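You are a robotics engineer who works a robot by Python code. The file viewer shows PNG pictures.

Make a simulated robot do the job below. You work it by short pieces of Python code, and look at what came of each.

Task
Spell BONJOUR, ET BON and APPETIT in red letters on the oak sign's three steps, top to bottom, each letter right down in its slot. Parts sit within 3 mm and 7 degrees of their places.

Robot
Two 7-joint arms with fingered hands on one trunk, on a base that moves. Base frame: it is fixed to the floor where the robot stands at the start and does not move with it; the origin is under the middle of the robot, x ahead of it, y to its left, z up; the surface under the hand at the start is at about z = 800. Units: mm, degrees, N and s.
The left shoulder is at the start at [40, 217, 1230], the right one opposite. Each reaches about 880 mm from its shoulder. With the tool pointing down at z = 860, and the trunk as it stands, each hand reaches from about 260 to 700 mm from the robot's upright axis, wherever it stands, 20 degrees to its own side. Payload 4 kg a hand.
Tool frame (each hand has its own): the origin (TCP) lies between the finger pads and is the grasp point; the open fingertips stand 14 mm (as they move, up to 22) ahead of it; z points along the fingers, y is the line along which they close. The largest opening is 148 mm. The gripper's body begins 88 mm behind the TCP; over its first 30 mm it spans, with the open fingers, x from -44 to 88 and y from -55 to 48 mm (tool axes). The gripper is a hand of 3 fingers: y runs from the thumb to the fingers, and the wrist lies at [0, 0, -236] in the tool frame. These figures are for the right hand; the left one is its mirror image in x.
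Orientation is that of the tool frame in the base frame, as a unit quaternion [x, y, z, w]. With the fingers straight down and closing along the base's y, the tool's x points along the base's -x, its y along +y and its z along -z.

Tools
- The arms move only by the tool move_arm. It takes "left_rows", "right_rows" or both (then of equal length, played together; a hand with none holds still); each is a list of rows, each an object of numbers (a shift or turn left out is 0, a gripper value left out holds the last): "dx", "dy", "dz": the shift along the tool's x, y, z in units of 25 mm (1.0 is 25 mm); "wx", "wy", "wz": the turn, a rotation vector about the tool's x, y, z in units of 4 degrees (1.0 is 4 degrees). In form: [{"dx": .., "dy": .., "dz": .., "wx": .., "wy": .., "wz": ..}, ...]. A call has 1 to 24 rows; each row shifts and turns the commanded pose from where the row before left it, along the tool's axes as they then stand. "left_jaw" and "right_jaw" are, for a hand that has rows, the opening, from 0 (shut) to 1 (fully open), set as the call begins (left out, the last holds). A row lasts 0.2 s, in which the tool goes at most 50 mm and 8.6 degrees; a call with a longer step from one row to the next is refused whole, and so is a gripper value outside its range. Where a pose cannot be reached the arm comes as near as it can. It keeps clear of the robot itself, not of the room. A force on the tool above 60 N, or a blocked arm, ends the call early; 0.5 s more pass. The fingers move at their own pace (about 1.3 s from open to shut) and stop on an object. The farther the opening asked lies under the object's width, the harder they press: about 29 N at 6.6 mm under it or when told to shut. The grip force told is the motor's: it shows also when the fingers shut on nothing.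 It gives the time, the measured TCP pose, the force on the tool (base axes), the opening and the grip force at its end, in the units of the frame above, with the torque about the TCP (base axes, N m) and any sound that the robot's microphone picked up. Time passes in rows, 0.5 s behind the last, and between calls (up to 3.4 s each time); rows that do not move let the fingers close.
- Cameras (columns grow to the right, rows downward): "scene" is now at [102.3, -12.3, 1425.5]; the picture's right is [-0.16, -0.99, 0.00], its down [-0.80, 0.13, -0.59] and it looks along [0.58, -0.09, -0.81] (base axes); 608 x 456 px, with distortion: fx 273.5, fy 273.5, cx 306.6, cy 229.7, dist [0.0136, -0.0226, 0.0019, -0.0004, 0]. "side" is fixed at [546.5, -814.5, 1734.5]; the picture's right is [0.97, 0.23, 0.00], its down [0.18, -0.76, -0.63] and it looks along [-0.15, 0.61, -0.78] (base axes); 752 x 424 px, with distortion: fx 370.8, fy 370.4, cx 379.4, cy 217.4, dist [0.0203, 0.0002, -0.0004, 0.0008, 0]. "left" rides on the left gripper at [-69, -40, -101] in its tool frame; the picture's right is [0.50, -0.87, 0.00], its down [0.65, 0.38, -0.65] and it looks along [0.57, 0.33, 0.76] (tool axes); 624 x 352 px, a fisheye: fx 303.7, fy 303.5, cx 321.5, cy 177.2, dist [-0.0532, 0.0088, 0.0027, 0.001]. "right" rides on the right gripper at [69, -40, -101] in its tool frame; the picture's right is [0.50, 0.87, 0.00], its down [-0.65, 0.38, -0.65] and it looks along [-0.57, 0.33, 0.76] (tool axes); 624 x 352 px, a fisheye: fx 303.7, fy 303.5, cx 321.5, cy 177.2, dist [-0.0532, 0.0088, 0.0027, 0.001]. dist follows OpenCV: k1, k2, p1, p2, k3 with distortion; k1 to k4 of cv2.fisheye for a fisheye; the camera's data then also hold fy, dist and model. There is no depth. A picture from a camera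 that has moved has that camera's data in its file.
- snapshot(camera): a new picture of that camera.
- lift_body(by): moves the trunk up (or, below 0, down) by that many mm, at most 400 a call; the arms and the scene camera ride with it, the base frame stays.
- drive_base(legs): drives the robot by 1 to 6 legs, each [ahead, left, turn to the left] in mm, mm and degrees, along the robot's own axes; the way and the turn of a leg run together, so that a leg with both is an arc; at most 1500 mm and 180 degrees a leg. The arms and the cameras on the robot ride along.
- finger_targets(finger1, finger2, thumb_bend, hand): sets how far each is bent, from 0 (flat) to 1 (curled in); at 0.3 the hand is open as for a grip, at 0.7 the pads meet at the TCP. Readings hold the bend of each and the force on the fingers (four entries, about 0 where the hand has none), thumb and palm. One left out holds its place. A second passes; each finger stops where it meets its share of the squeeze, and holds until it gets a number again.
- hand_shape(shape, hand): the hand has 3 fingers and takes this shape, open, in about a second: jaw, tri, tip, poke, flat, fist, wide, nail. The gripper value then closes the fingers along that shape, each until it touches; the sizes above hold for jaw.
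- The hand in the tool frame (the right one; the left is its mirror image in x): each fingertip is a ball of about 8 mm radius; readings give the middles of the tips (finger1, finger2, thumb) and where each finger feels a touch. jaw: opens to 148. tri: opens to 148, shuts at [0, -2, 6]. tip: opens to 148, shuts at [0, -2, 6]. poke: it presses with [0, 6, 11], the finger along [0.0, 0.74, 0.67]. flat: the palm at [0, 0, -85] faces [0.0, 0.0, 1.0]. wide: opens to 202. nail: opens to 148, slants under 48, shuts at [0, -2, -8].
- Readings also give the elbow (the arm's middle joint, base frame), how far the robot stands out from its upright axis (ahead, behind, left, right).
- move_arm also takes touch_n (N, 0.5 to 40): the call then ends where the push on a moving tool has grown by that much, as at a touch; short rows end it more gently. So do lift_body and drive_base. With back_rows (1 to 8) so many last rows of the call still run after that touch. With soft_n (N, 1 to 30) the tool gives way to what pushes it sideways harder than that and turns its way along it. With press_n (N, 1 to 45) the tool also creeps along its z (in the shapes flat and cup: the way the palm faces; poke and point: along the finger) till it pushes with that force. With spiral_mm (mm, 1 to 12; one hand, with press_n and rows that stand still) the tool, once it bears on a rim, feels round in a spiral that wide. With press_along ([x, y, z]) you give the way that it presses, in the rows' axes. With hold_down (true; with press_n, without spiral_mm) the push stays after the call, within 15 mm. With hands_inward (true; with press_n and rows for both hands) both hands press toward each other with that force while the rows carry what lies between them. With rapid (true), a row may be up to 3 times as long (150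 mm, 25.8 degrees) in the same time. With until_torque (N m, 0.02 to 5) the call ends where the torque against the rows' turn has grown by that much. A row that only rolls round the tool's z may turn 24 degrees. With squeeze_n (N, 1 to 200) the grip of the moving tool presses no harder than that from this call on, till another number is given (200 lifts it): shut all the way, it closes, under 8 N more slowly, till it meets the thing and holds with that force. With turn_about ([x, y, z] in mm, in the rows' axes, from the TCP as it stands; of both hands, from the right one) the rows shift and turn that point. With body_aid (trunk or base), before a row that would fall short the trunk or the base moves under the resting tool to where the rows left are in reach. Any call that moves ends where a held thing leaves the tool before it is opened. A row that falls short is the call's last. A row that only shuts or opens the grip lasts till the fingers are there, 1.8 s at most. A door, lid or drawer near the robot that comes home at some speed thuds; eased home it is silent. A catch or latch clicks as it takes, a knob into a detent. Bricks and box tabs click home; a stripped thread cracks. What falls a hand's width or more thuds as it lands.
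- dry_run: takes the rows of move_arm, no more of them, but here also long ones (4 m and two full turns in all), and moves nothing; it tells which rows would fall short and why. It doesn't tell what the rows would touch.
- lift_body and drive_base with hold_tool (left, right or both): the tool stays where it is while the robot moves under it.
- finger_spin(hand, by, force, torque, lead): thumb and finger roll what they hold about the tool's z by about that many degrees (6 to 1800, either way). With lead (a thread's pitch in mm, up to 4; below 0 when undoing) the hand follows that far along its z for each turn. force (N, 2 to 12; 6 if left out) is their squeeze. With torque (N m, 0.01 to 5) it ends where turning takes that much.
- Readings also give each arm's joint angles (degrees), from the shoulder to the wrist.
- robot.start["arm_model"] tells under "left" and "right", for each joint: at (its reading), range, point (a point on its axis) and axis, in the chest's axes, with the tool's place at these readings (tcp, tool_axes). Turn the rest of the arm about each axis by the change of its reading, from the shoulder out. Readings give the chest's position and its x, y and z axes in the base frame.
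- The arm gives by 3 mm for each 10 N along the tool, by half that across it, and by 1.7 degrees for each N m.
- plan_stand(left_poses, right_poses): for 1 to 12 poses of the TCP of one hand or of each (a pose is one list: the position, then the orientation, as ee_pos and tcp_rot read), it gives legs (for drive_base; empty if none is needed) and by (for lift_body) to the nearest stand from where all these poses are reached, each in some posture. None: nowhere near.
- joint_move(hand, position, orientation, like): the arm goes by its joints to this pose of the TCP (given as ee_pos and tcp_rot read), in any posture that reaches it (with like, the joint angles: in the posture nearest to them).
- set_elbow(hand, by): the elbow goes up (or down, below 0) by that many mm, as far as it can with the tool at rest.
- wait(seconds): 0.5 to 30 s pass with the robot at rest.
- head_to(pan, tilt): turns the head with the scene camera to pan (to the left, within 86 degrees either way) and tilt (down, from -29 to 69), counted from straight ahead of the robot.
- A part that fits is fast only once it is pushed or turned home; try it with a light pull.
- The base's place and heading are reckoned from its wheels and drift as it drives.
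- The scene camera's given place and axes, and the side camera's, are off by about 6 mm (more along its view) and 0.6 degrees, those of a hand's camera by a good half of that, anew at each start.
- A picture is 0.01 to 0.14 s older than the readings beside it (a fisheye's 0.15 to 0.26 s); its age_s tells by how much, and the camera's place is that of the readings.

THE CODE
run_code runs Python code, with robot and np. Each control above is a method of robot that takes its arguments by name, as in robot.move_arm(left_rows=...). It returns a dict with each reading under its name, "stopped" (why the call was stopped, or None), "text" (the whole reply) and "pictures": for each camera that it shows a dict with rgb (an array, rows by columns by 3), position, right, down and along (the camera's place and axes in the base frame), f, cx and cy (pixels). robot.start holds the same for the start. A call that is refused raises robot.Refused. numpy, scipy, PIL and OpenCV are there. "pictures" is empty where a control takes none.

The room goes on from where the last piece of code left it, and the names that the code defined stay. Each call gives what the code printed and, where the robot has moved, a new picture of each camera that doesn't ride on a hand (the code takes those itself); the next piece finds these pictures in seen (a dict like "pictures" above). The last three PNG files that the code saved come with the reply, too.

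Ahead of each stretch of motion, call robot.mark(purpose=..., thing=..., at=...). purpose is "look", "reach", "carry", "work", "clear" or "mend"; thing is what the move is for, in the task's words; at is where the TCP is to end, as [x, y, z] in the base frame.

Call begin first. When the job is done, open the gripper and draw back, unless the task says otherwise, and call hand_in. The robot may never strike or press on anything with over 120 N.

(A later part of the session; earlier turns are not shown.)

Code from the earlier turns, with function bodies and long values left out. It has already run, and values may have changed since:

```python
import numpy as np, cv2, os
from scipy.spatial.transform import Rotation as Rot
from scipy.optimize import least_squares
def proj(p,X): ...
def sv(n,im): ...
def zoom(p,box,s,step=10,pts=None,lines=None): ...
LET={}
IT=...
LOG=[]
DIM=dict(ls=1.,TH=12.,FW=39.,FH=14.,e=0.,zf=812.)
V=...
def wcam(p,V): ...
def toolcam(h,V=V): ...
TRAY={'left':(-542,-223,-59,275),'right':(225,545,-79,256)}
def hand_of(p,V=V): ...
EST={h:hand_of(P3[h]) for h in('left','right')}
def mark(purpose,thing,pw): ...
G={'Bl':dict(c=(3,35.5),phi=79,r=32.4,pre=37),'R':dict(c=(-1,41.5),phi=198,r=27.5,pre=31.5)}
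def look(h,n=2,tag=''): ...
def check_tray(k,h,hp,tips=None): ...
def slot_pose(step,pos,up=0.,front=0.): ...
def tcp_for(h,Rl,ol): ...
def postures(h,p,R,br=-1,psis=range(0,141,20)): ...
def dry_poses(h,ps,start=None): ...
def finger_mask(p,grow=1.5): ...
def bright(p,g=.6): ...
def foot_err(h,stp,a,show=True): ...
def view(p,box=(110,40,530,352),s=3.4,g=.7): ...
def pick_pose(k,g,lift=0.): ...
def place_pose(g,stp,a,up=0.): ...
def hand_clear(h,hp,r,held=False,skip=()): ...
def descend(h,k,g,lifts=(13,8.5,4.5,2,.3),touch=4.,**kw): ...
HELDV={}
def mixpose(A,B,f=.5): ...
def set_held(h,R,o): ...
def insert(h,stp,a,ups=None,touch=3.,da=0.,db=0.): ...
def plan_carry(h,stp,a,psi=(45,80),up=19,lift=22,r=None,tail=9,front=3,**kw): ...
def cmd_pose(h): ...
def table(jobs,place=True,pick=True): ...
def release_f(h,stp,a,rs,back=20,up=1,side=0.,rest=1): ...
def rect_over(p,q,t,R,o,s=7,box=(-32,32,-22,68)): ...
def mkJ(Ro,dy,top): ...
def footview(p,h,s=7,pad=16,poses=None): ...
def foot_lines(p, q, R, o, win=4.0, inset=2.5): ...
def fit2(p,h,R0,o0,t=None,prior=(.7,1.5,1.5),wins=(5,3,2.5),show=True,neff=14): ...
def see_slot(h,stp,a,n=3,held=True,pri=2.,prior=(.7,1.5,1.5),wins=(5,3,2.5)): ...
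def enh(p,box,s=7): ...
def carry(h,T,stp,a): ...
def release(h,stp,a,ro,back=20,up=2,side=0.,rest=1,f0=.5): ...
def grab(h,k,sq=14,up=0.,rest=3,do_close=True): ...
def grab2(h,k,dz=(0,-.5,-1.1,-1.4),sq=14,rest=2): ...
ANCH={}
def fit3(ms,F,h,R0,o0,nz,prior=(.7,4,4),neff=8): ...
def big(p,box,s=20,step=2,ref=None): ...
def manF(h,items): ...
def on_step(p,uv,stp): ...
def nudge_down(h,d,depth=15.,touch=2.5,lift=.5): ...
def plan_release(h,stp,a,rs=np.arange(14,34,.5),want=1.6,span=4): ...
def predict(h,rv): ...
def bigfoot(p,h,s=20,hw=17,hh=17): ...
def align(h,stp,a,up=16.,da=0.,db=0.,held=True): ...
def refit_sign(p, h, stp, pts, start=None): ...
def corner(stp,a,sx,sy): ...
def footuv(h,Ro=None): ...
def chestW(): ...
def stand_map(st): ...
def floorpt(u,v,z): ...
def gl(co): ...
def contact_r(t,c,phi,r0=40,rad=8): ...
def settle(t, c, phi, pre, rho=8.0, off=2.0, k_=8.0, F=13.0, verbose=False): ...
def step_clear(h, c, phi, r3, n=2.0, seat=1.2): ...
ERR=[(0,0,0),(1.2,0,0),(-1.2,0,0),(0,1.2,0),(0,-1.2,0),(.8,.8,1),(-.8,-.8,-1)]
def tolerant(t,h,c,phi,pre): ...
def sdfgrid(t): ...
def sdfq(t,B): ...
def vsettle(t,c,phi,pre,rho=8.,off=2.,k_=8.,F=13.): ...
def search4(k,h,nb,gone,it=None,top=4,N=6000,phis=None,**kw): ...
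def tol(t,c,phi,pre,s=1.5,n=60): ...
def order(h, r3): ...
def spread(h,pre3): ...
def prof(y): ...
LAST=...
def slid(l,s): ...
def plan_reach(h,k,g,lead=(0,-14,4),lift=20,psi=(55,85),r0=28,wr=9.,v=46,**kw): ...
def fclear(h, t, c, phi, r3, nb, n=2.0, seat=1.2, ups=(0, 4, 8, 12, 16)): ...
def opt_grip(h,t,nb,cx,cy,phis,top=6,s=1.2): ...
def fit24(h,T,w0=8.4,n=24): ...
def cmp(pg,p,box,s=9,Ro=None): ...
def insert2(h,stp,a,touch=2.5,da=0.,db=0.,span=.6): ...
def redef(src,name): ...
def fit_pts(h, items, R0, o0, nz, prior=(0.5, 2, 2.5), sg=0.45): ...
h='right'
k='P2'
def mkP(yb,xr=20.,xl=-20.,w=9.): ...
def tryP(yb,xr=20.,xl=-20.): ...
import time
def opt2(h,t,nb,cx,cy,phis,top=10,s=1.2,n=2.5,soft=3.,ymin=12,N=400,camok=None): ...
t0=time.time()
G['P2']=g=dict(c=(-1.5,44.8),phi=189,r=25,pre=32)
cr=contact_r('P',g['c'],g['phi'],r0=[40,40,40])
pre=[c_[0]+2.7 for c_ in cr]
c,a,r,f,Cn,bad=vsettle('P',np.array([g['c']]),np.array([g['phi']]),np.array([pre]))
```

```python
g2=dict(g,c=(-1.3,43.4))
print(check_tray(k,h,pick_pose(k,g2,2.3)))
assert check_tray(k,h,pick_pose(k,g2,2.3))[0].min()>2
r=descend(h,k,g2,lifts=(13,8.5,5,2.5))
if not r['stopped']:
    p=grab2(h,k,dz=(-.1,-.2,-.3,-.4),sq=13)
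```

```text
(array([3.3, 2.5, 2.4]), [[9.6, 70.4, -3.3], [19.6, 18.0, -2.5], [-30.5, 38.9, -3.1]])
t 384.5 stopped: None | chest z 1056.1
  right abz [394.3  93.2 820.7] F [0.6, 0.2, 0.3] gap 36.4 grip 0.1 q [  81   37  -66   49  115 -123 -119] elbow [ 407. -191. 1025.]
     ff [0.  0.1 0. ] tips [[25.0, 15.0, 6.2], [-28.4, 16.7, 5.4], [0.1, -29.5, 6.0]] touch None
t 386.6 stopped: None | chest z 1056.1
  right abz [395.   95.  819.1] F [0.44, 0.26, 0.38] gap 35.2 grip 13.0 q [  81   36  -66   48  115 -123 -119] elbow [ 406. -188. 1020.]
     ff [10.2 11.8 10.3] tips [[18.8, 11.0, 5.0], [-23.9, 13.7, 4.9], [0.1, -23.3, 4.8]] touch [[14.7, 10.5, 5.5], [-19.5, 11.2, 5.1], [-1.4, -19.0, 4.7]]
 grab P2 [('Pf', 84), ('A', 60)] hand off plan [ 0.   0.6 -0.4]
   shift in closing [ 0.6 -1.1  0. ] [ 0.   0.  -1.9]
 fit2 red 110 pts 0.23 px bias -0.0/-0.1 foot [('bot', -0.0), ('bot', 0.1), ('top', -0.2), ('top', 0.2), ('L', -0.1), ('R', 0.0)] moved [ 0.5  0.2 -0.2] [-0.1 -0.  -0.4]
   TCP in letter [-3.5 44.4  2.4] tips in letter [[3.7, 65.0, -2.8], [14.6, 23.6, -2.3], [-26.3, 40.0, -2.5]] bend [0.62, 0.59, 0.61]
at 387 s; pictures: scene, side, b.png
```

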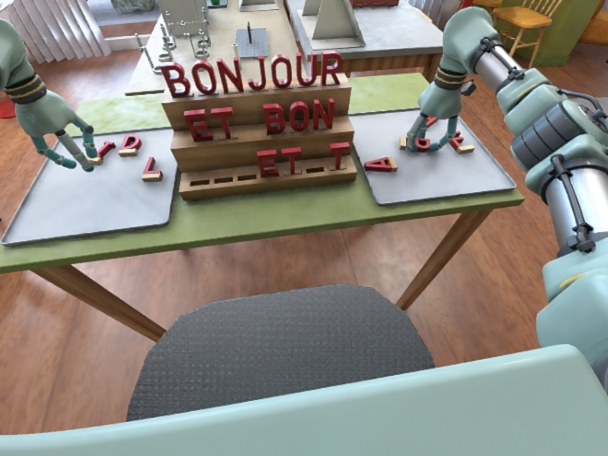

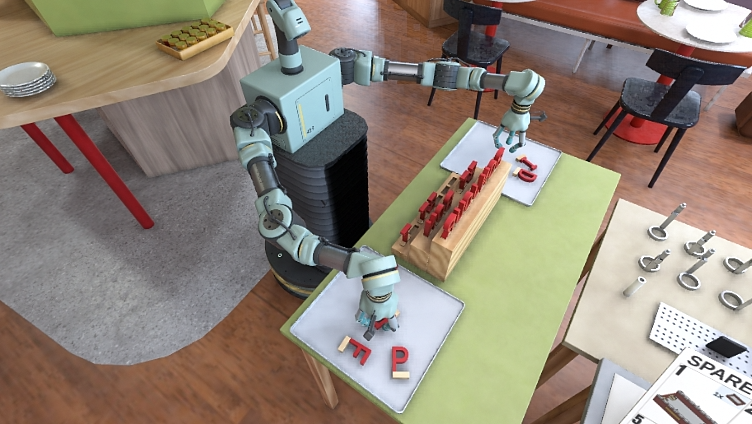

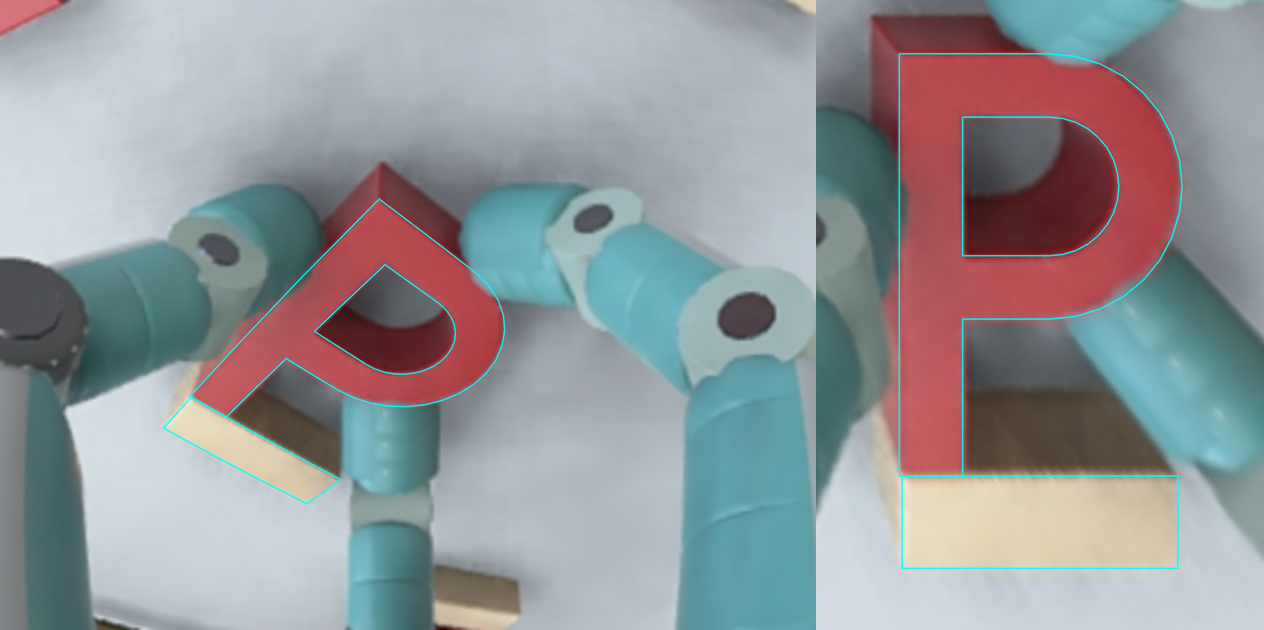

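```python
r3=np.linalg.norm(np.array(LAST[h+'_fingertips'])[:,:2],axis=1)
print([hand_clear(h,tcp_for(h,*slot_pose(0,-1,u)),r3) for u in (26,19,12,8,4,2,1.2)])
T=plan_carry(h,0,-1,psi=(78,92),gens=110,cmin=24,wr=8.4,front=5)
T=fit24(h,T); print(len(T),dry_poses(h,T if len(T)<=24 else T[:23]+T[-1:],EST[h]))
```

```text
[(2.8, '@E1'), (2.8, '@E1'), (2.8, '@E1'), (2.8, '@E1'), (2.8, '@E1'), (2.8, '@E1'), (2.8, '@E1')]
cost 27.4 {'rows': 17.3, 'len': 7.6, 'joints': 2.2, 'bend': 0.2} psi 88 extra 0 q [  74    4 -104  115   45 -152 -121] x [-26 -97 137  -2 -11   8   7   7   3  -1  -3  -2  -9  -2   4   0   0   3]
0 [395  93 825] z [-0. -0. -1.] [  82   37  -66   48  115 -124 -119] psi 69 arm (139, 58) hand (6.0, 'table') err 0
3 [365  71 868] z [ 0.07  0.12 -0.99] [  83   44  -67   73  118 -127 -113] psi 72 arm (154, 100) hand (30.2, 'A') err 0
6 [302  36 915] z [ 0.13  0.34 -0.93] [  85   48  -67  102  115 -128 -111] psi 73 arm (163, 99) hand (52.6, 'sign') err 0
9 [220   6 945] z [ 0.11  0.58 -0.81] [  86   44  -68  122  108 -131 -109] psi 75 arm (159, 120) hand (24.7, '@T2') err 1
12 [110  -9 954] z [ 0.01  0.78 -0.63] [  85   32  -73  133   96 -137 -107] psi 78 arm (133, 139) hand (39.5, '@T1') err 1
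15 [ -6 -11 949] z [-0.11  0.92 -0.38] [  80   16  -83  132   72 -143 -116] psi 80 arm (84, 119) hand (30.8, '@E1') err 1
18 [-54   3 916] z [-0.05  0.99 -0.09] [  77    6 -101  120   50 -148 -120] psi 88 arm (26, 72) hand (9.9, '@E1') err 1
21 [-54  11 894] z [ 0.    1.   -0.01] [  75    3 -106  114   45 -150 -119] psi 91 arm (33, 42) hand (2.8, '@E1') err 1
min clearance (2.8, '@E1') rows 22 min margin [84. 26. 41. 10. 46. 13. 52.] max step 13.0
22 every row is in reach
at 387 s; pictures: scene, side
```

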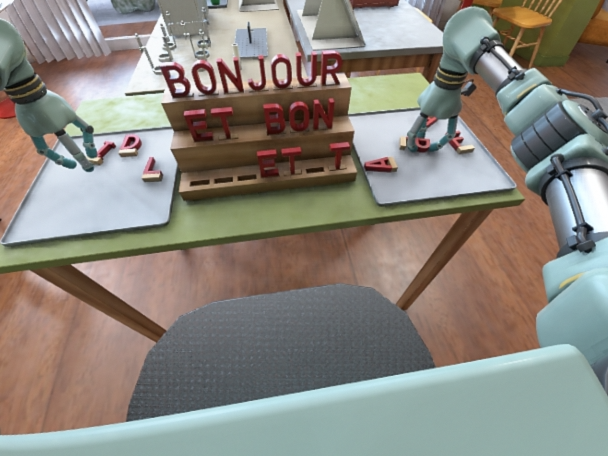

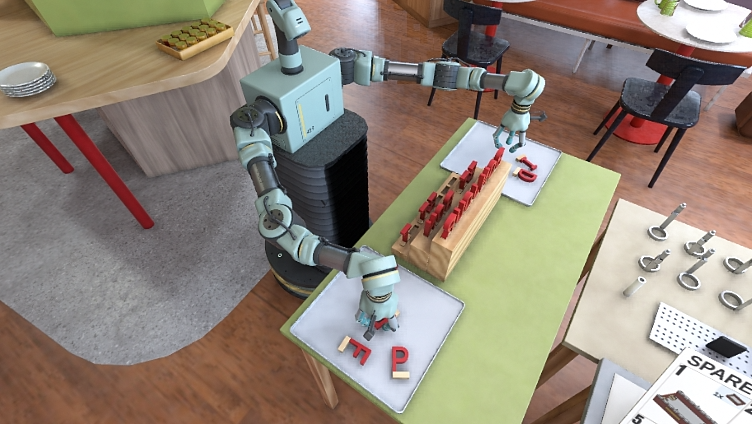

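```python
def lagged(T,h):
    X=[EST[h]]+list(T); out=[]
    for i in range(1,len(X)-1):
        for f in (0,.5):
            A_=mixpose(X[i-1][::-1],X[i][::-1],.5+f*.5 if f else .5); B_=mixpose(X[i][::-1],X[i+1][::-1],.5+f if f else .5); out.append(mixpose(A_,B_,.5)[::-1])
    return out
print([(hp[0].round().astype(int).tolist(),hand_clear(h,hp,r3,True)) for hp in T[13:]])
print([hand_clear(h,hp,r3,True)[0] for hp in lagged(T,h)])
```

```text
[([69, -11, 954], (37.7, '@T1')), ([30, -12, 953], (34.6, '@T1')), ([-6, -11, 949], (30.8, '@E1')), ([-34, -8, 941], (22.7, '@E1')), ([-49, -2, 929], (15.1, '@E1')), ([-54, 3, 916], (9.9, '@E1')), ([-55, 5, 907], (7.0, '@E1')), ([-54, 9, 898], (4.1, '@E1')), ([-54, 11, 894], (2.8, '@E1'))]
[8.0, 12.3, 19.4, 23.9, 30.8, 29.8, 30.2, 34.2, 41.9, 46.5, 53.5, 57.6, 52.1, 45.8, 37.8, 32.0, 27.1, 22.2, 23.9, 26.6, 30.7, 31.7, 34.7, 37.7, 39.0, 39.6, 37.1, 35.7, 33.7, 33.3, 30.3, 27.5, 21.7, 17.8, 13.8, 11.5, 9.7, 8.7, 7.0, 5.9, 4.4, 3.7]
at 387 s; pictures: none, as the robot has not moved
```

```python
p=carry(h,T,0,-1)
```

```text
t 392.8 stopped: None | chest z 1057.4
  right abz [-54.7  12.1 892.7] F [-0.08, -0.27, -0.22] gap 35.1 grip 12.7 q [  75    4 -106  114   44 -149 -120] elbow [ 209. -145.  952.]
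     ff [11.2 13.1  9.7] tips [[19.6, 12.9, 4.9], [-23.9, 13.7, 4.9], [0.5, -21.6, 5.0]] touch [[14.2, 9.0, 3.6], [-19.7, 11.9, 4.7], [-0.6, -16.6, 4.5]]
 fit2 red 92 pts 0.39 px bias 0.1/0.3 foot [('bot', -0.1), ('bot', 0.9), ('top', -0.1), ('top', 0.5), ('L', -0.4), ('R', -1.0)] moved [-0.6 -1.1  0.3] [0.5 0.5 0.6]
 sign 98 pts 0.09 px pic [ 0.7  1.1 -0.2  0.1 -0.1 -0. ] sd [0.5 0.5 0.2] off plan [-0.2  0.  -0.6]
    foot bottom vs slot mouth (a,b,z) [ 0.6 -0.8  5.5] tilt about a,b,z [-0.8 -0.4 -0.9]
at 393 s; pictures: scene, side, b.png, a.png
```

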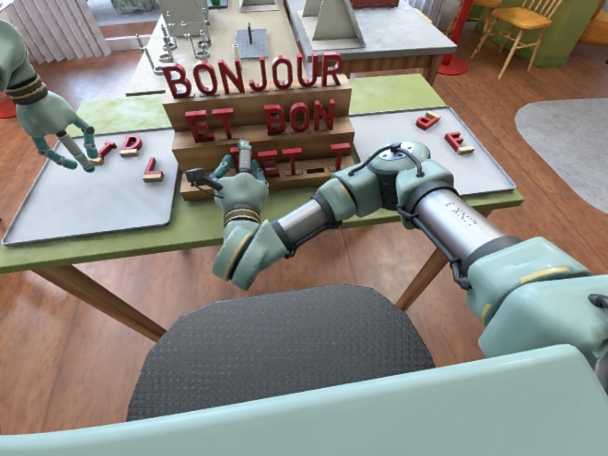

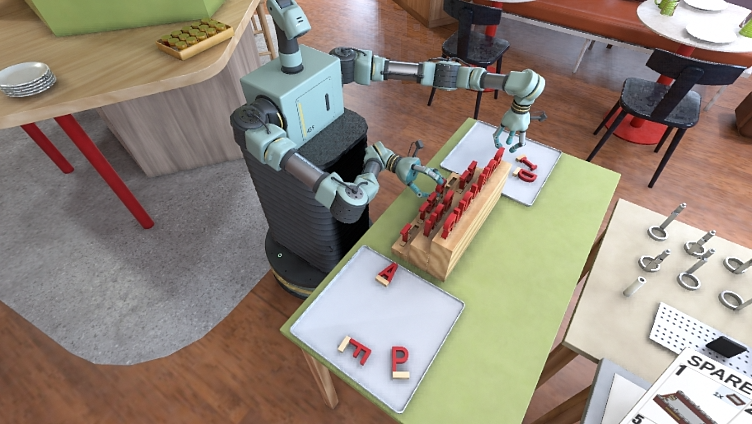

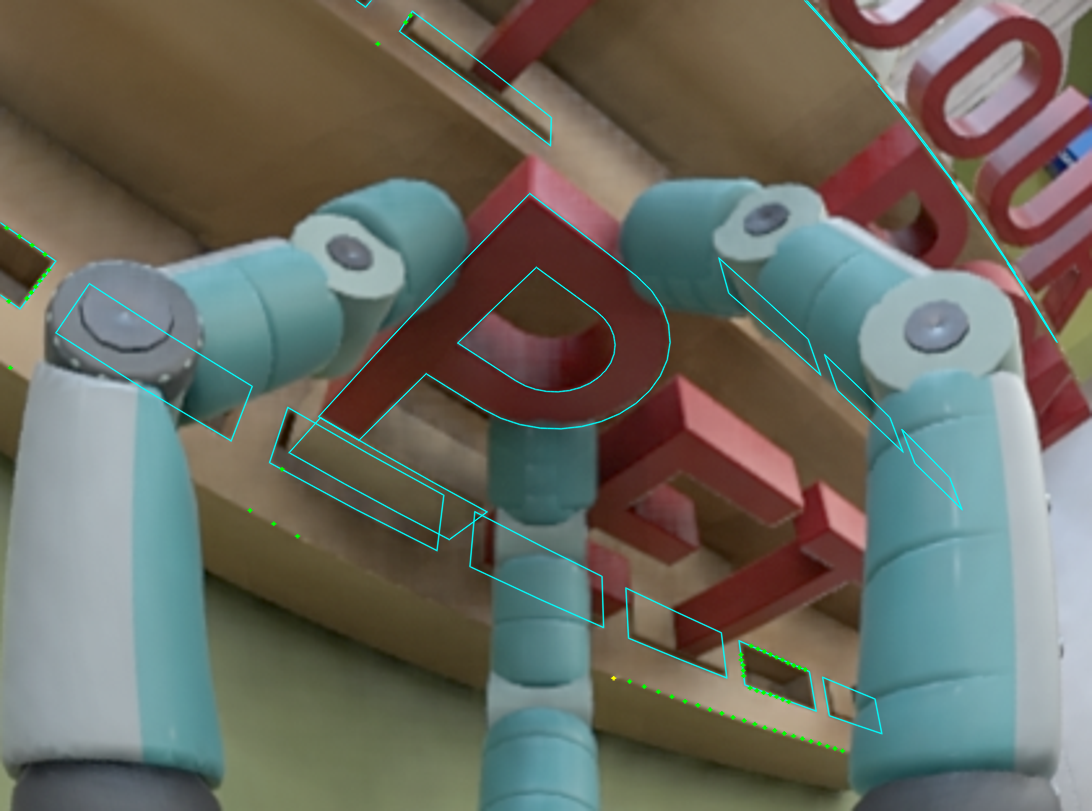

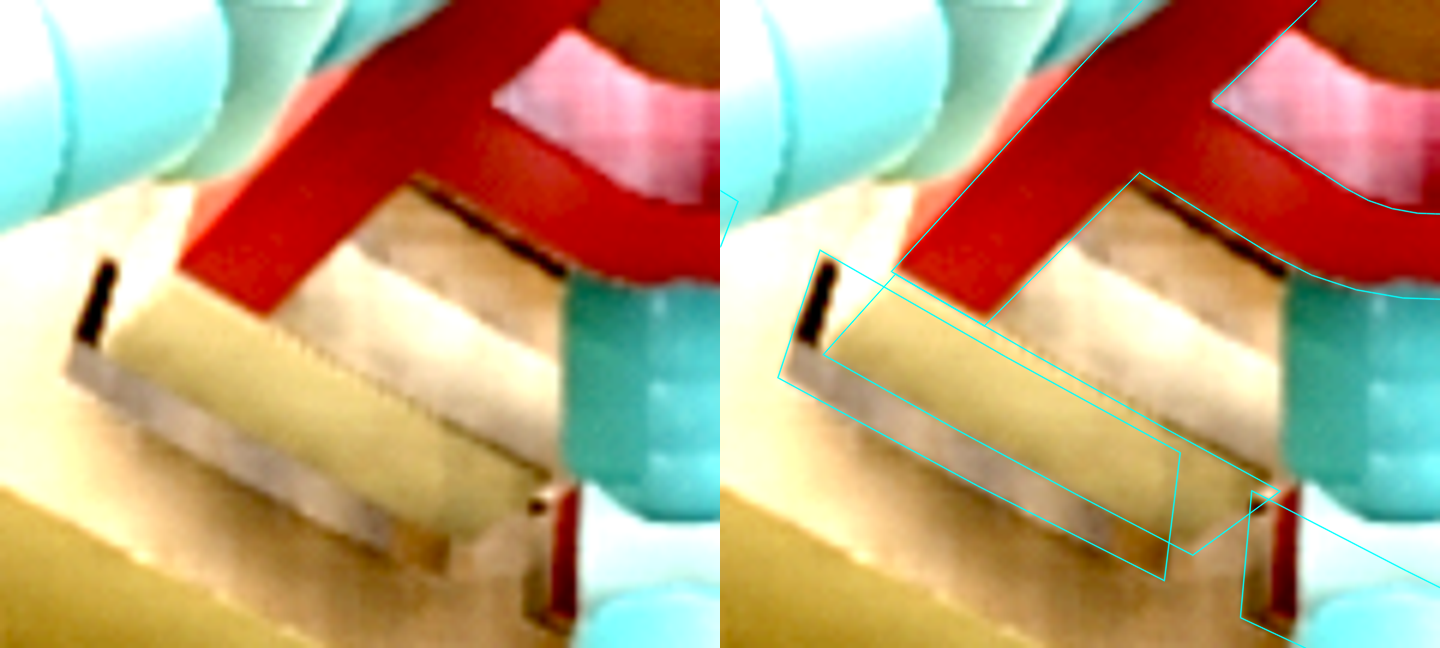

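```python
keepH=HELDV[h]
for pr in ((1.,2.5,3),(3.,4,4)):
    p['occ']=finger_mask(p)
    R,o=fit2(p,h,*keepH,prior=pr,wins=(5,3,2.5,2.5),anchor=ANCH[h]); print('TCP in letter',(-o@R).round(1),'tips',((np.array(LAST[h+'_fingertips'])-o)@R).round(1).tolist()); set_held(h,R,o); foot_err(h,0,-1)
p['held']=(k,R,o)
sv('a.png',footview(p,h,6)); sv('b.png',rect_over(dict(p,rgb=enh(p,(230,110,370,240))),toolcam(h),'P',R,o,9))
```

```text
fit2 red 92 pts 0.39 px bias 0.1/0.3 foot [('bot', -0.1), ('bot', 0.9), ('top', -0.1), ('top', 0.4), ('L', -0.4), ('R', -0.9)] moved [-0.1  0.  -0. ] [ 0. -0. -0.]
TCP in letter [-3.8 44.   2.4] tips [[5.1, 65.7, -2.5], [14.1, 23.1, -2.8], [-25.1, 40.4, -2.2]]
    foot bottom vs slot mouth (a,b,z) [ 0.6 -0.8  5.5] tilt about a,b,z [-0.9 -0.4 -0.9]
 fit2 red 92 pts 0.38 px bias 0.1/0.3 foot [('bot', -0.1), ('bot', 0.9), ('top', -0.1), ('top', 0.4), ('L', -0.4), ('R', -0.9)] moved [-0.1  0.  -0. ] [ 0.  -0.1 -0.1]
TCP in letter [-3.8 44.   2.5] tips [[5.1, 65.7, -2.5], [14.1, 23.1, -2.8], [-25.2, 40.4, -2.2]]
    foot bottom vs slot mouth (a,b,z) [ 0.6 -0.8  5.5] tilt about a,b,z [-0.9 -0.3 -0.9]
at 393 s; pictures: a.png, b.png
```

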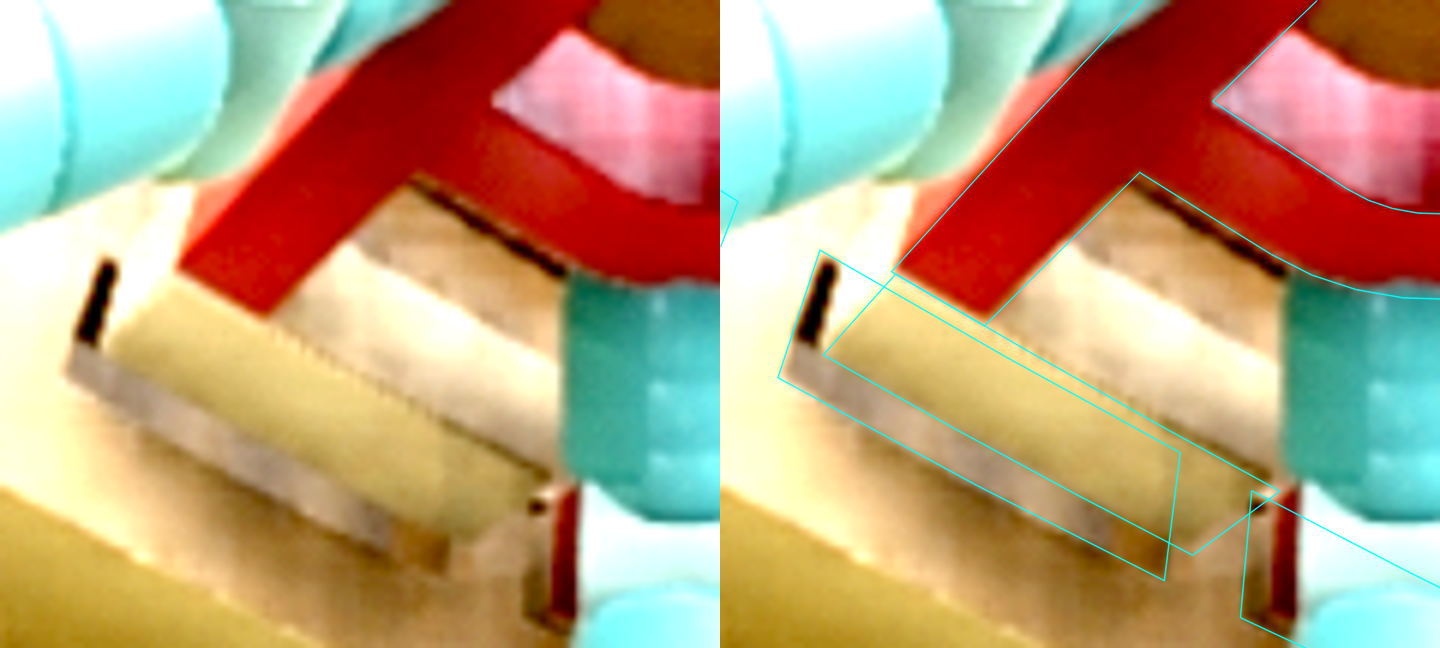

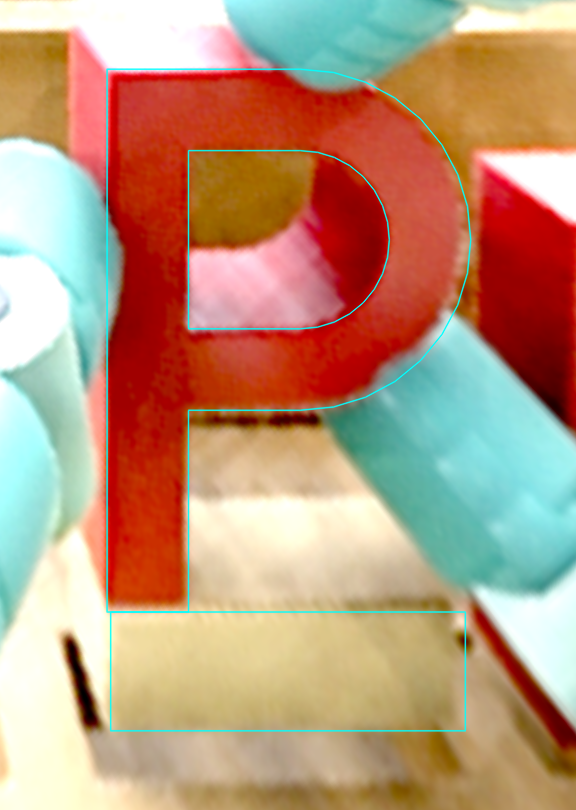

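```python
sv('a.png',big(p,(208,178,308,258),11,5))
sv('b.png',big(p,(270,95,380,215),9,5))
pg=[q_ for q_ in LOG if q_.get('tag')=='grab P2'][-1]
sv('c.png',np.hstack([zoom(bright(pg,.7),(205,90,385,260),4,10),zoom(bright(p,.6),(205,90,385,260),4,10)]))
```

```text
at 393 s; pictures: a.png, b.png, c.png
```

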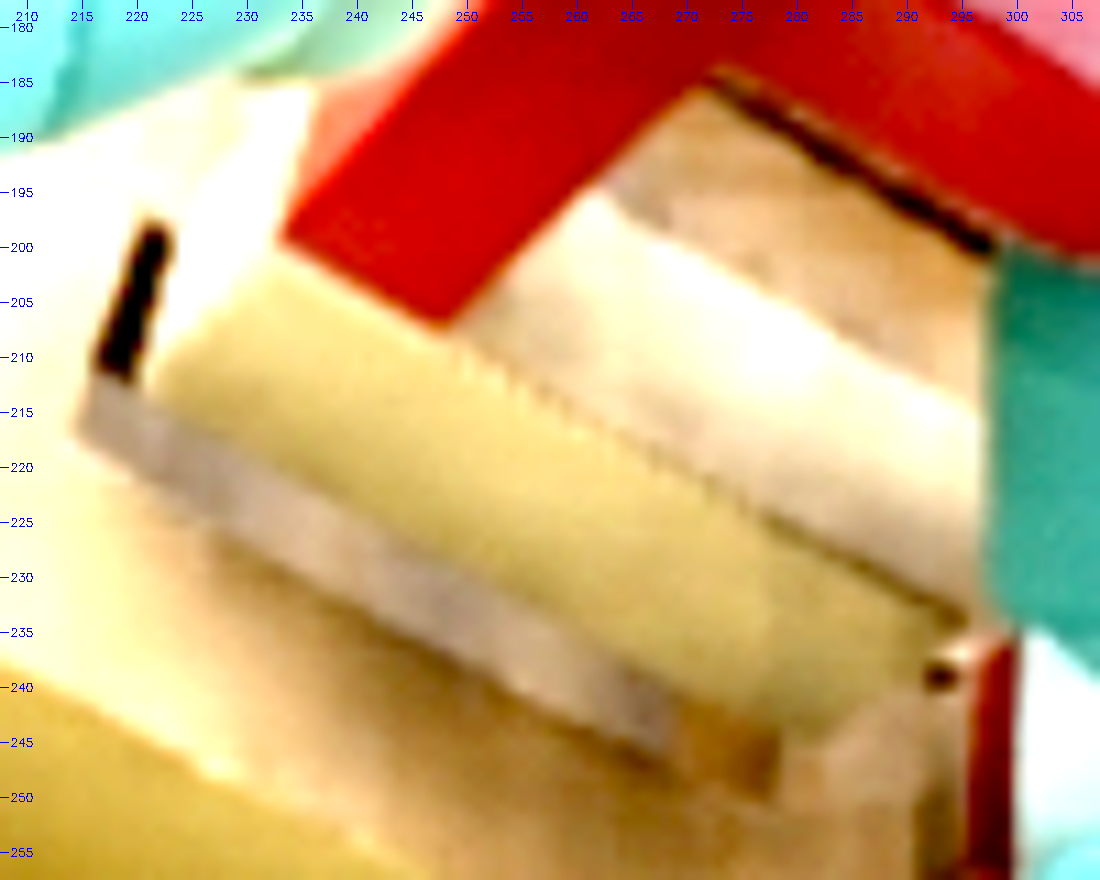

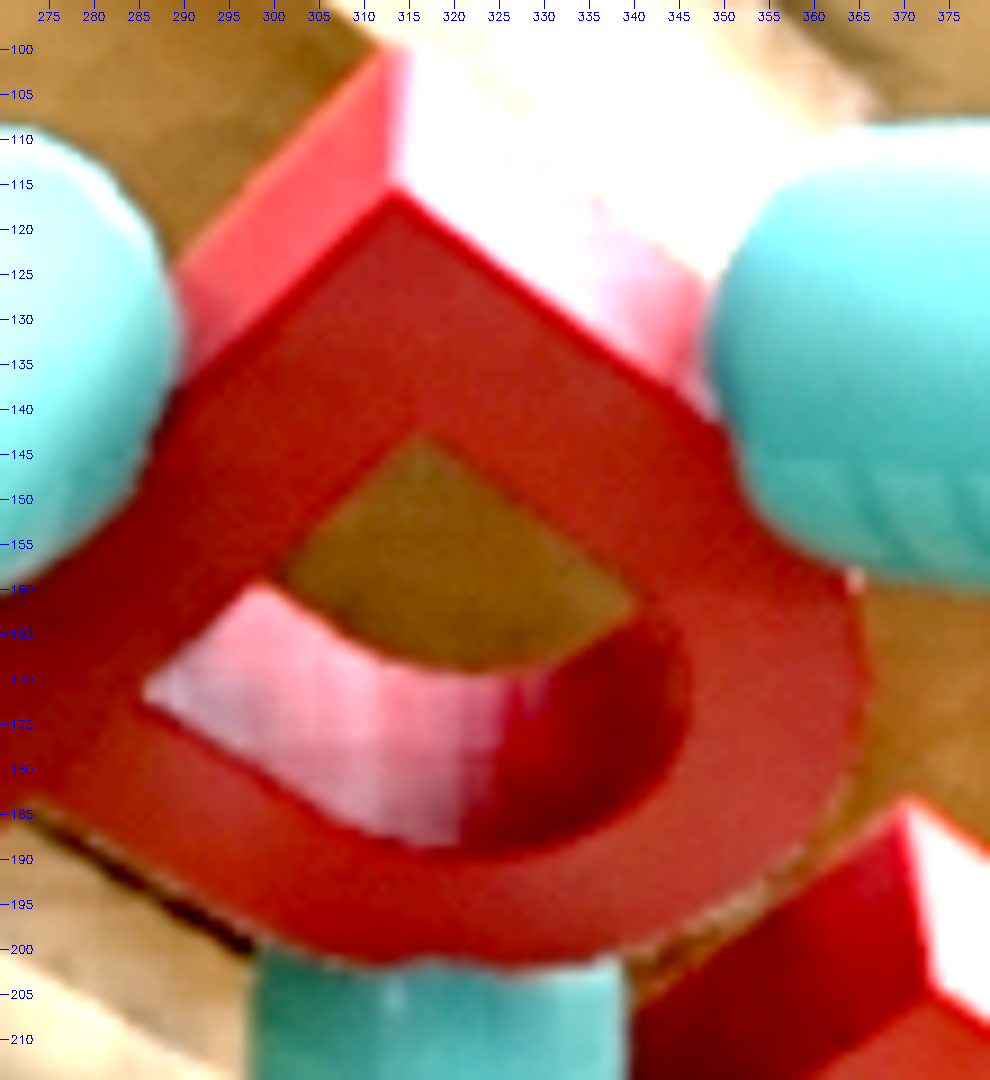

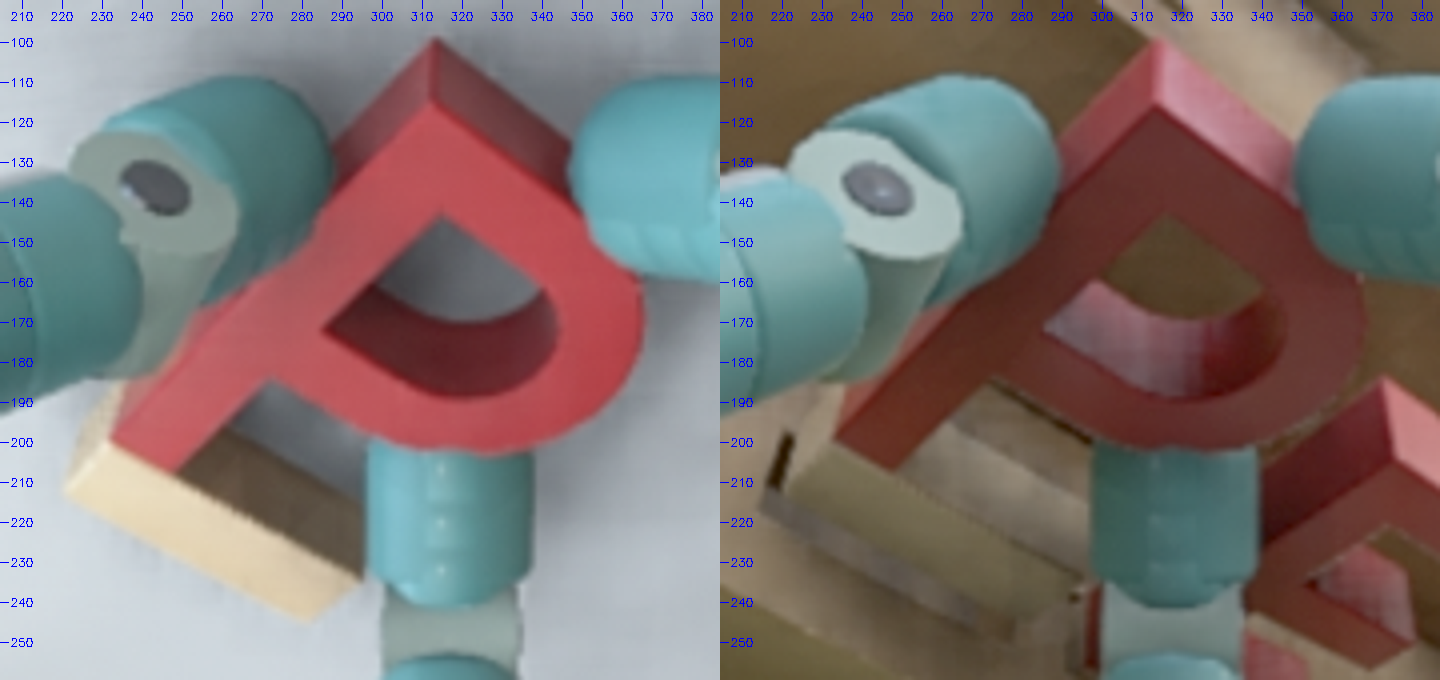

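```python
def fit_corners(h,uvs,XY,R0,o0,prior=(.7,1.5,1.5),sg=.6):
    q=toolcam(h); U_=np.array(uvs,float); X_=np.c_[np.array(XY,float),np.zeros(len(XY))]; nz=(-o0@R0)[2]
    def f(x):
        Rn=R0@Rot.from_rotvec(np.radians(x[3:6])).as_matrix(); on=o0+x[:3]; return Rn,on,(proj(q,X_@Rn.T+on)-U_)
    def g(x):
        Rn,on,r_=f(x); return np.r_[r_.ravel()/sg,((-on@Rn)[2]-nz)/prior[0],x[3]/prior[1],x[4]/prior[2]]
    s_=least_squares(g,np.zeros(6),loss='soft_l1',f_scale=2); R,o,r_=f(s_.x); print(' res',r_.round(1).tolist(),'x',s_.x.round(1),'TCP in letter',(-o@R).round(1)); return R,o
ls=DIM['ls']; XY=[(-20*ls,60*ls),(-11*ls,51*ls),(-11*ls,31.3*ls),(-11*ls,22.3*ls),(-20*ls,0),(-11*ls,0),(19.7,0),(19.7,-13.2),(-19.7,-13.2)]
_,Rg,og=pg['held']; set_held(h,Rg,og); foot_err(h,0,-1)
print((proj(toolcam(h),np.c_[np.array(XY),np.zeros(9)]@Rg.T+og)).round(1).tolist())
Ra,oa=fit_corners(h,[(313.5,114.5),(315,142.7),(285,171.8),(272,184),(232,199.3),(248.3,208.3),(295.5,235),(282.5,245),(221,212)],XY,Rg,og); set_held(h,Ra,oa); foot_err(h,0,-1)
Rb,ob=fit_corners(h,[(313.6,115.2),(316.3,142.5),(285,171.5),(272.5,183.5),(232.8,199.3),(248,208),(295.5,234.5),(281.5,245.3),(221,213)],XY,Rg,og); set_held(h,Rb,ob); foot_err(h,0,-1)
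```

```text
foot bottom vs slot mouth (a,b,z) [-0.1 -0.1  5.1] tilt about a,b,z [-0.2 -0.1  0.2]
[[312.0, 114.8], [314.5, 142.9], [284.3, 171.5], [272.1, 183.2], [230.9, 199.4], [246.4, 208.2], [295.5, 235.0], [281.0, 245.5], [219.6, 213.0]]
 res [[-0.8, 0.5], [0.3, 0.3], [0.2, -0.3], [1.1, -0.9], [-0.1, -0.2], [-0.9, -0.3], [1.0, -0.1], [-0.4, 0.3], [-0.3, 0.6]] x [ 0.1  0.5  0.3  0.4 -0.3  0.2] TCP in letter [-3.7 44.3  2.4]
    foot bottom vs slot mouth (a,b,z) [0.4 0.2 5.4] tilt about a,b,z [ 0.2 -0.3 -0.1]
 res [[-0.1, -0.1], [-0.4, 0.6], [0.5, 0.0], [0.9, -0.4], [-0.8, -0.0], [-0.6, 0.1], [0.8, 0.3], [0.3, -0.1], [-0.4, -0.2]] x [-0.1  0.5  0.5 -0.1  0.1 -0.2] TCP in letter [-4.1 44.5  2.9]
    foot bottom vs slot mouth (a,b,z) [0.4 0.3 5.1] tilt about a,b,z [-0.3  0.1  0.3]
at 393 s; pictures: none, as the robot has not moved
```

```python
set_held(h,*mixpose((Rb,ob),(Rg,og),.4)); foot_err(h,0,-1)
r=insert(h,0,-1,ups=[16.8,15.4,14.4,13.5,12.6,11.5,10,8,6,4,2.6,1.6,.8,0,-.8],touch=3.)
p=see_slot(h,0,-1,n=4,held=False); sv('a.png',footview(p,h,6)); sv('c.png',view(p,s=2.6))
```

```text
foot bottom vs slot mouth (a,b,z) [0.2 0.1 5.1] tilt about a,b,z [-0.2 -0.   0.3]
t 396.6 stopped: stopped in row 15 (right hand): the force on the tool changed by as much as was asked; the commanded pose now lies on the row's line, as far along as the tool got | chest z 1057.4
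  right abz [-54.2  11.9 877.6] F [0.7, 0.3, 0.4] gap 34.7 grip 14.2 q [  73    3 -108  112   42 -149 -119] elbow [ 204. -150.  943.]
     ff [11.2 13.6  9.1] tips [[19.6, 12.9, 4.9], [-24.9, 13.7, 6.0], [0.5, -21.6, 5.0]] touch [[14.0, 11.2, 5.1], [-19.7, 11.7, 4.6], [-0.6, -16.3, 4.8]]
!! right stopped in row 15 (right hand): the force on the tool changed by as much as was asked; the commanded pose now lies on the row's line, as far along as the tool got off by [0.65 0.9  3.37]
   went down 15.1 -> foot bottom at -10.0
 sign 96 pts 0.1 px pic [-0.6  1.2 -0.8  0.1 -0.1 -0. ] sd [0.5 0.4 0.1] off plan [-1.  -1.5 -1. ]
    foot bottom vs slot mouth (a,b,z) [ -0.2  -0.5 -11.6] tilt about a,b,z [ 0.1 -0.1 -0.1]
at 397 s; pictures: scene, side, a.png, c.png
```

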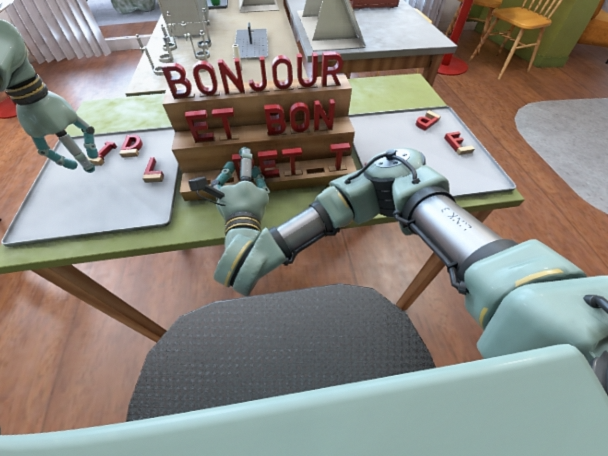

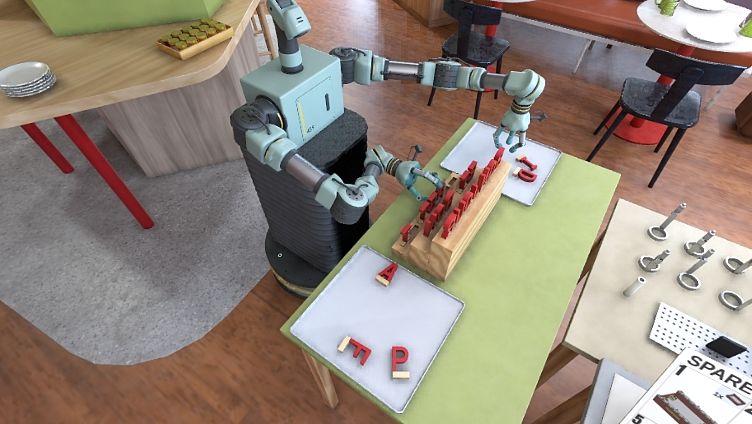

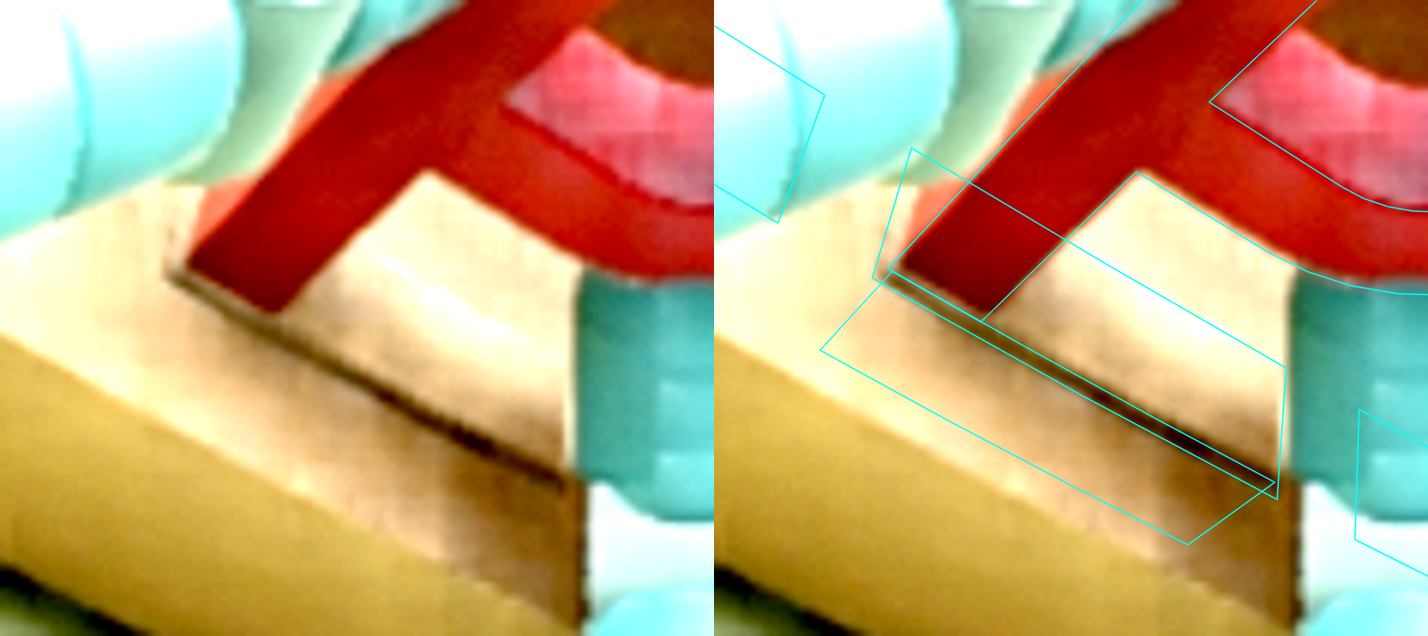

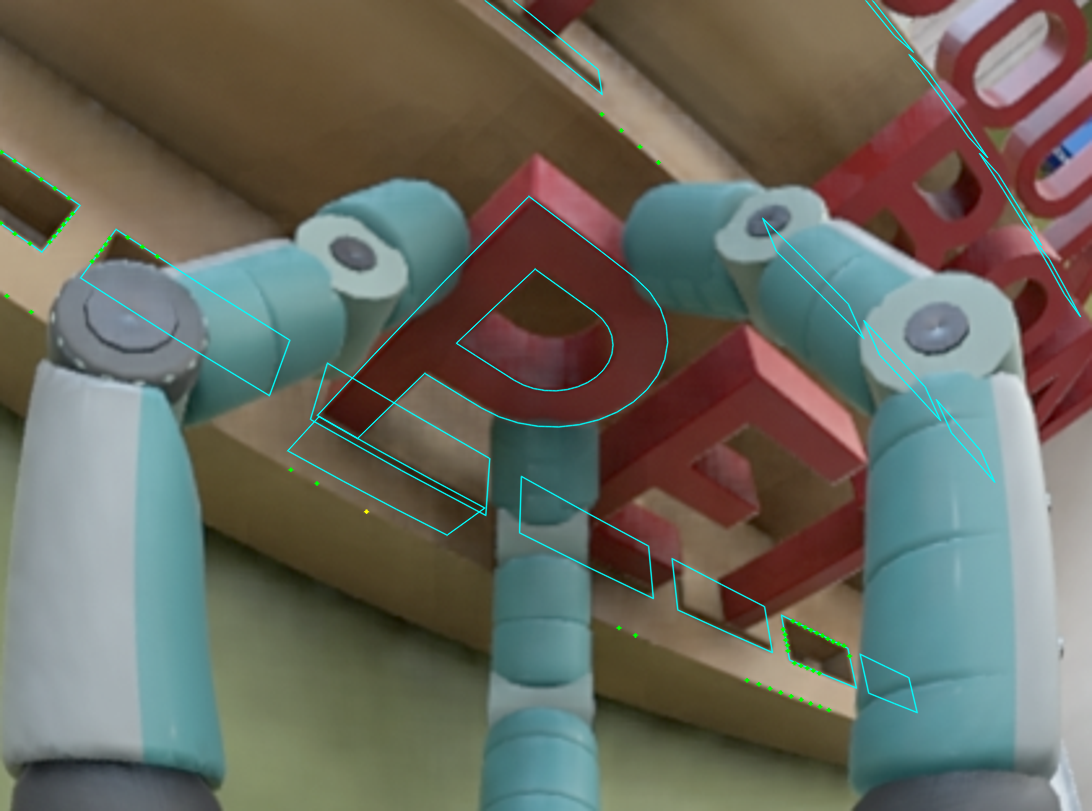

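```python
EST[h]=s0=cmd_pose(h)
d=dry_poses(h,[(s0[0]+[0,-b,0],s0[1]) for b in (5,14,19)],s0); print(d); assert d=='every row is in reach'
print(hand_clear(h,s0,np.array([30,31,28.5])))
r=release_f(h,0,-1,[30,31,28.5],back=19,up=.5,side=0.,rest=3)
p=look(h,4,'after P2'); sv('c.png',view(p,s=2.6))
```

```text
every row is in reach
(0.6, 'sign')
t 397.9 stopped: None | chest z 1057.4
  right abz [-54.2  11.9 877.2] F [0.12, -0.28, 0.18] gap 35.9 grip 0.1 q [  73    3 -108  112   42 -149 -119] elbow [ 204. -150.  943.]
     ff [0.  0.2 0. ] tips [[26.5, 15.0, 5.3], [-27.0, 15.3, 6.7], [-0.4, -27.1, 4.9]] touch None
t 399.3 stopped: None | chest z 1057.4
  right abz [-53.8  -6.9 877.2] F [0.29, -0.09, -0.02] gap 36.0 grip 0.2 q [  69    4 -105  114   42 -154 -120] elbow [ 208. -156.  920.]
     ff [0.  0.1 0. ] tips [[25.5, 14.7, 6.1], [-27.2, 15.5, 6.1], [-0.1, -28.5, 6.3]] touch None
at 399 s; pictures: scene, side, c.png
```

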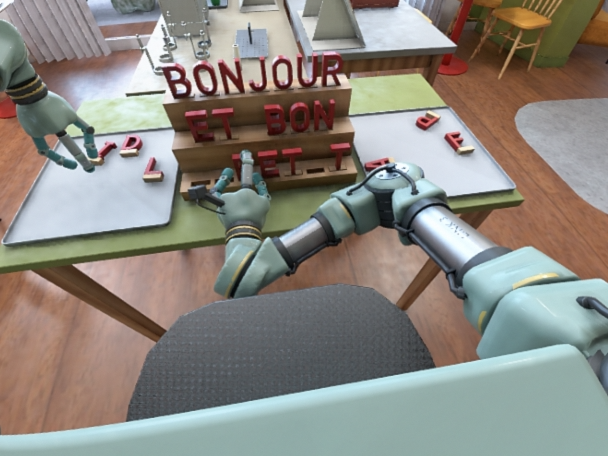

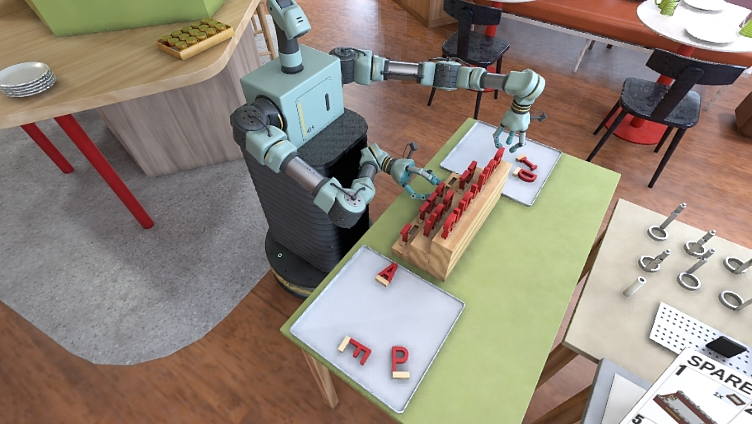

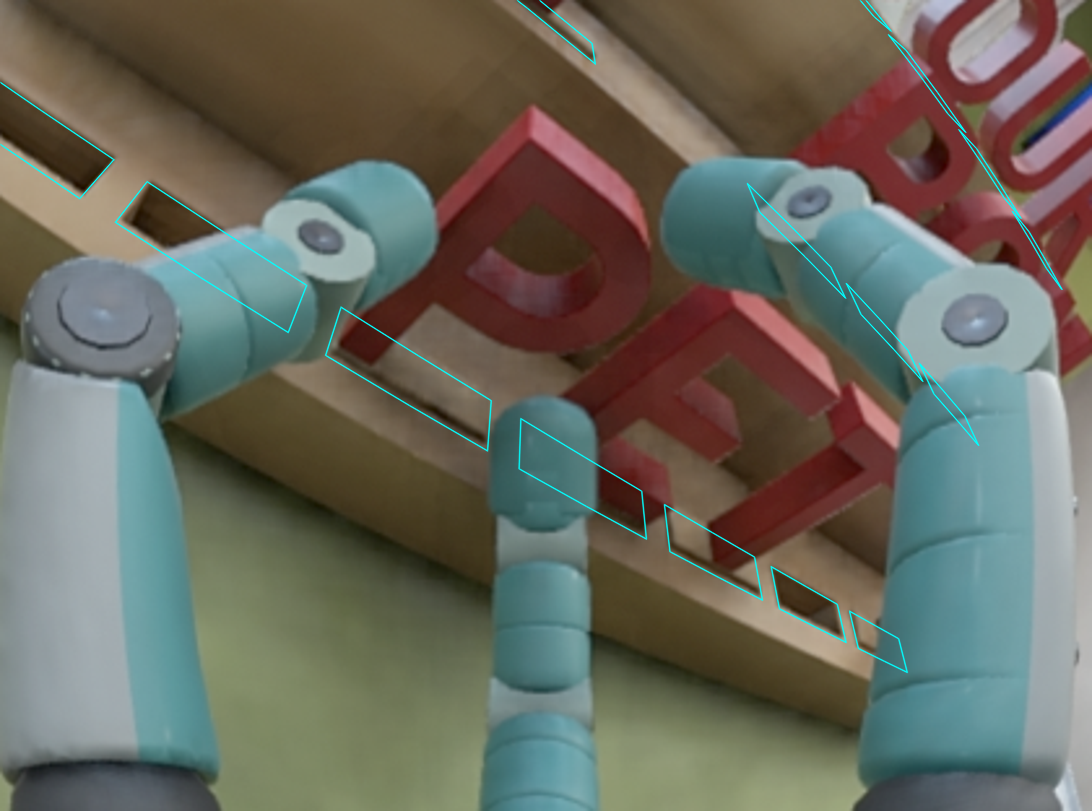

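```python
print([np.round(np.array(a),1).tolist() for a in LET['A']], IT['A'], TRAY)
cand=[]
for q_ in LOG:
    if q_['cam']=='right' and 'tcp' in q_:
        try:
            uv=proj(wcam(q_,V),np.array([[260,35,816.]]))[0]; hp=hand_of(q_); d=np.linalg.norm(hp[0]-[260,35,816])
            if 0<uv[0]<624 and 0<uv[1]<352 and d<260: cand.append((q_['id'],q_['tag'],round(d),uv.round().tolist()))
        except Exception as e: pass
print(cand)
```

```text
[[[-20.3, 0.0], [-11.0, 0.0], [-8.3, 12.0], [8.3, 12.0], [11.0, 0.0], [20.3, 0.0], [7.0, 60.0], [-7.0, 60.0]], [[-6.3, 21.0], [0.0, 49.0], [6.3, 21.0]]] ('A', 286.5800369482191, 35.30871382140178, 87.73434080861601) {'left': (-545, -223, -59, 275), 'right': (225, 545, -79, 256)}
[(11, 'hover1', 217, [422.0, 41.0]), (34, 'aim U', 139, [539.0, 169.0]), (35, 'aim U', 135, [546.0, 186.0]), (36, 'grab U', 135, [548.0, 189.0]), (83, 'stand2', 94, [252.0, 15.0]), (108, 'aim Or', 106, [194.0, 222.0]), (109, 'grab Or', 102, [185.0, 243.0]), (110, 'slot', 246, [511.0, 334.0]), (111, 'slot', 246, [511.0, 334.0]), (112, 'slot', 247, [481.0, 319.0]), (113, 'slot', 245, [491.0, 334.0]), (114, 'ins', 237, [501.0, 330.0]), (115, 'after Or', 234, [494.0, 307.0]), (137, 'aim P2', 150, [333.0, 292.0]), (138, 'aim P2', 151, [333.0, 292.0]), (139, 'grab P2', 148, [328.0, 311.0])]
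at 399 s; pictures: none, as the robot has not moved
```

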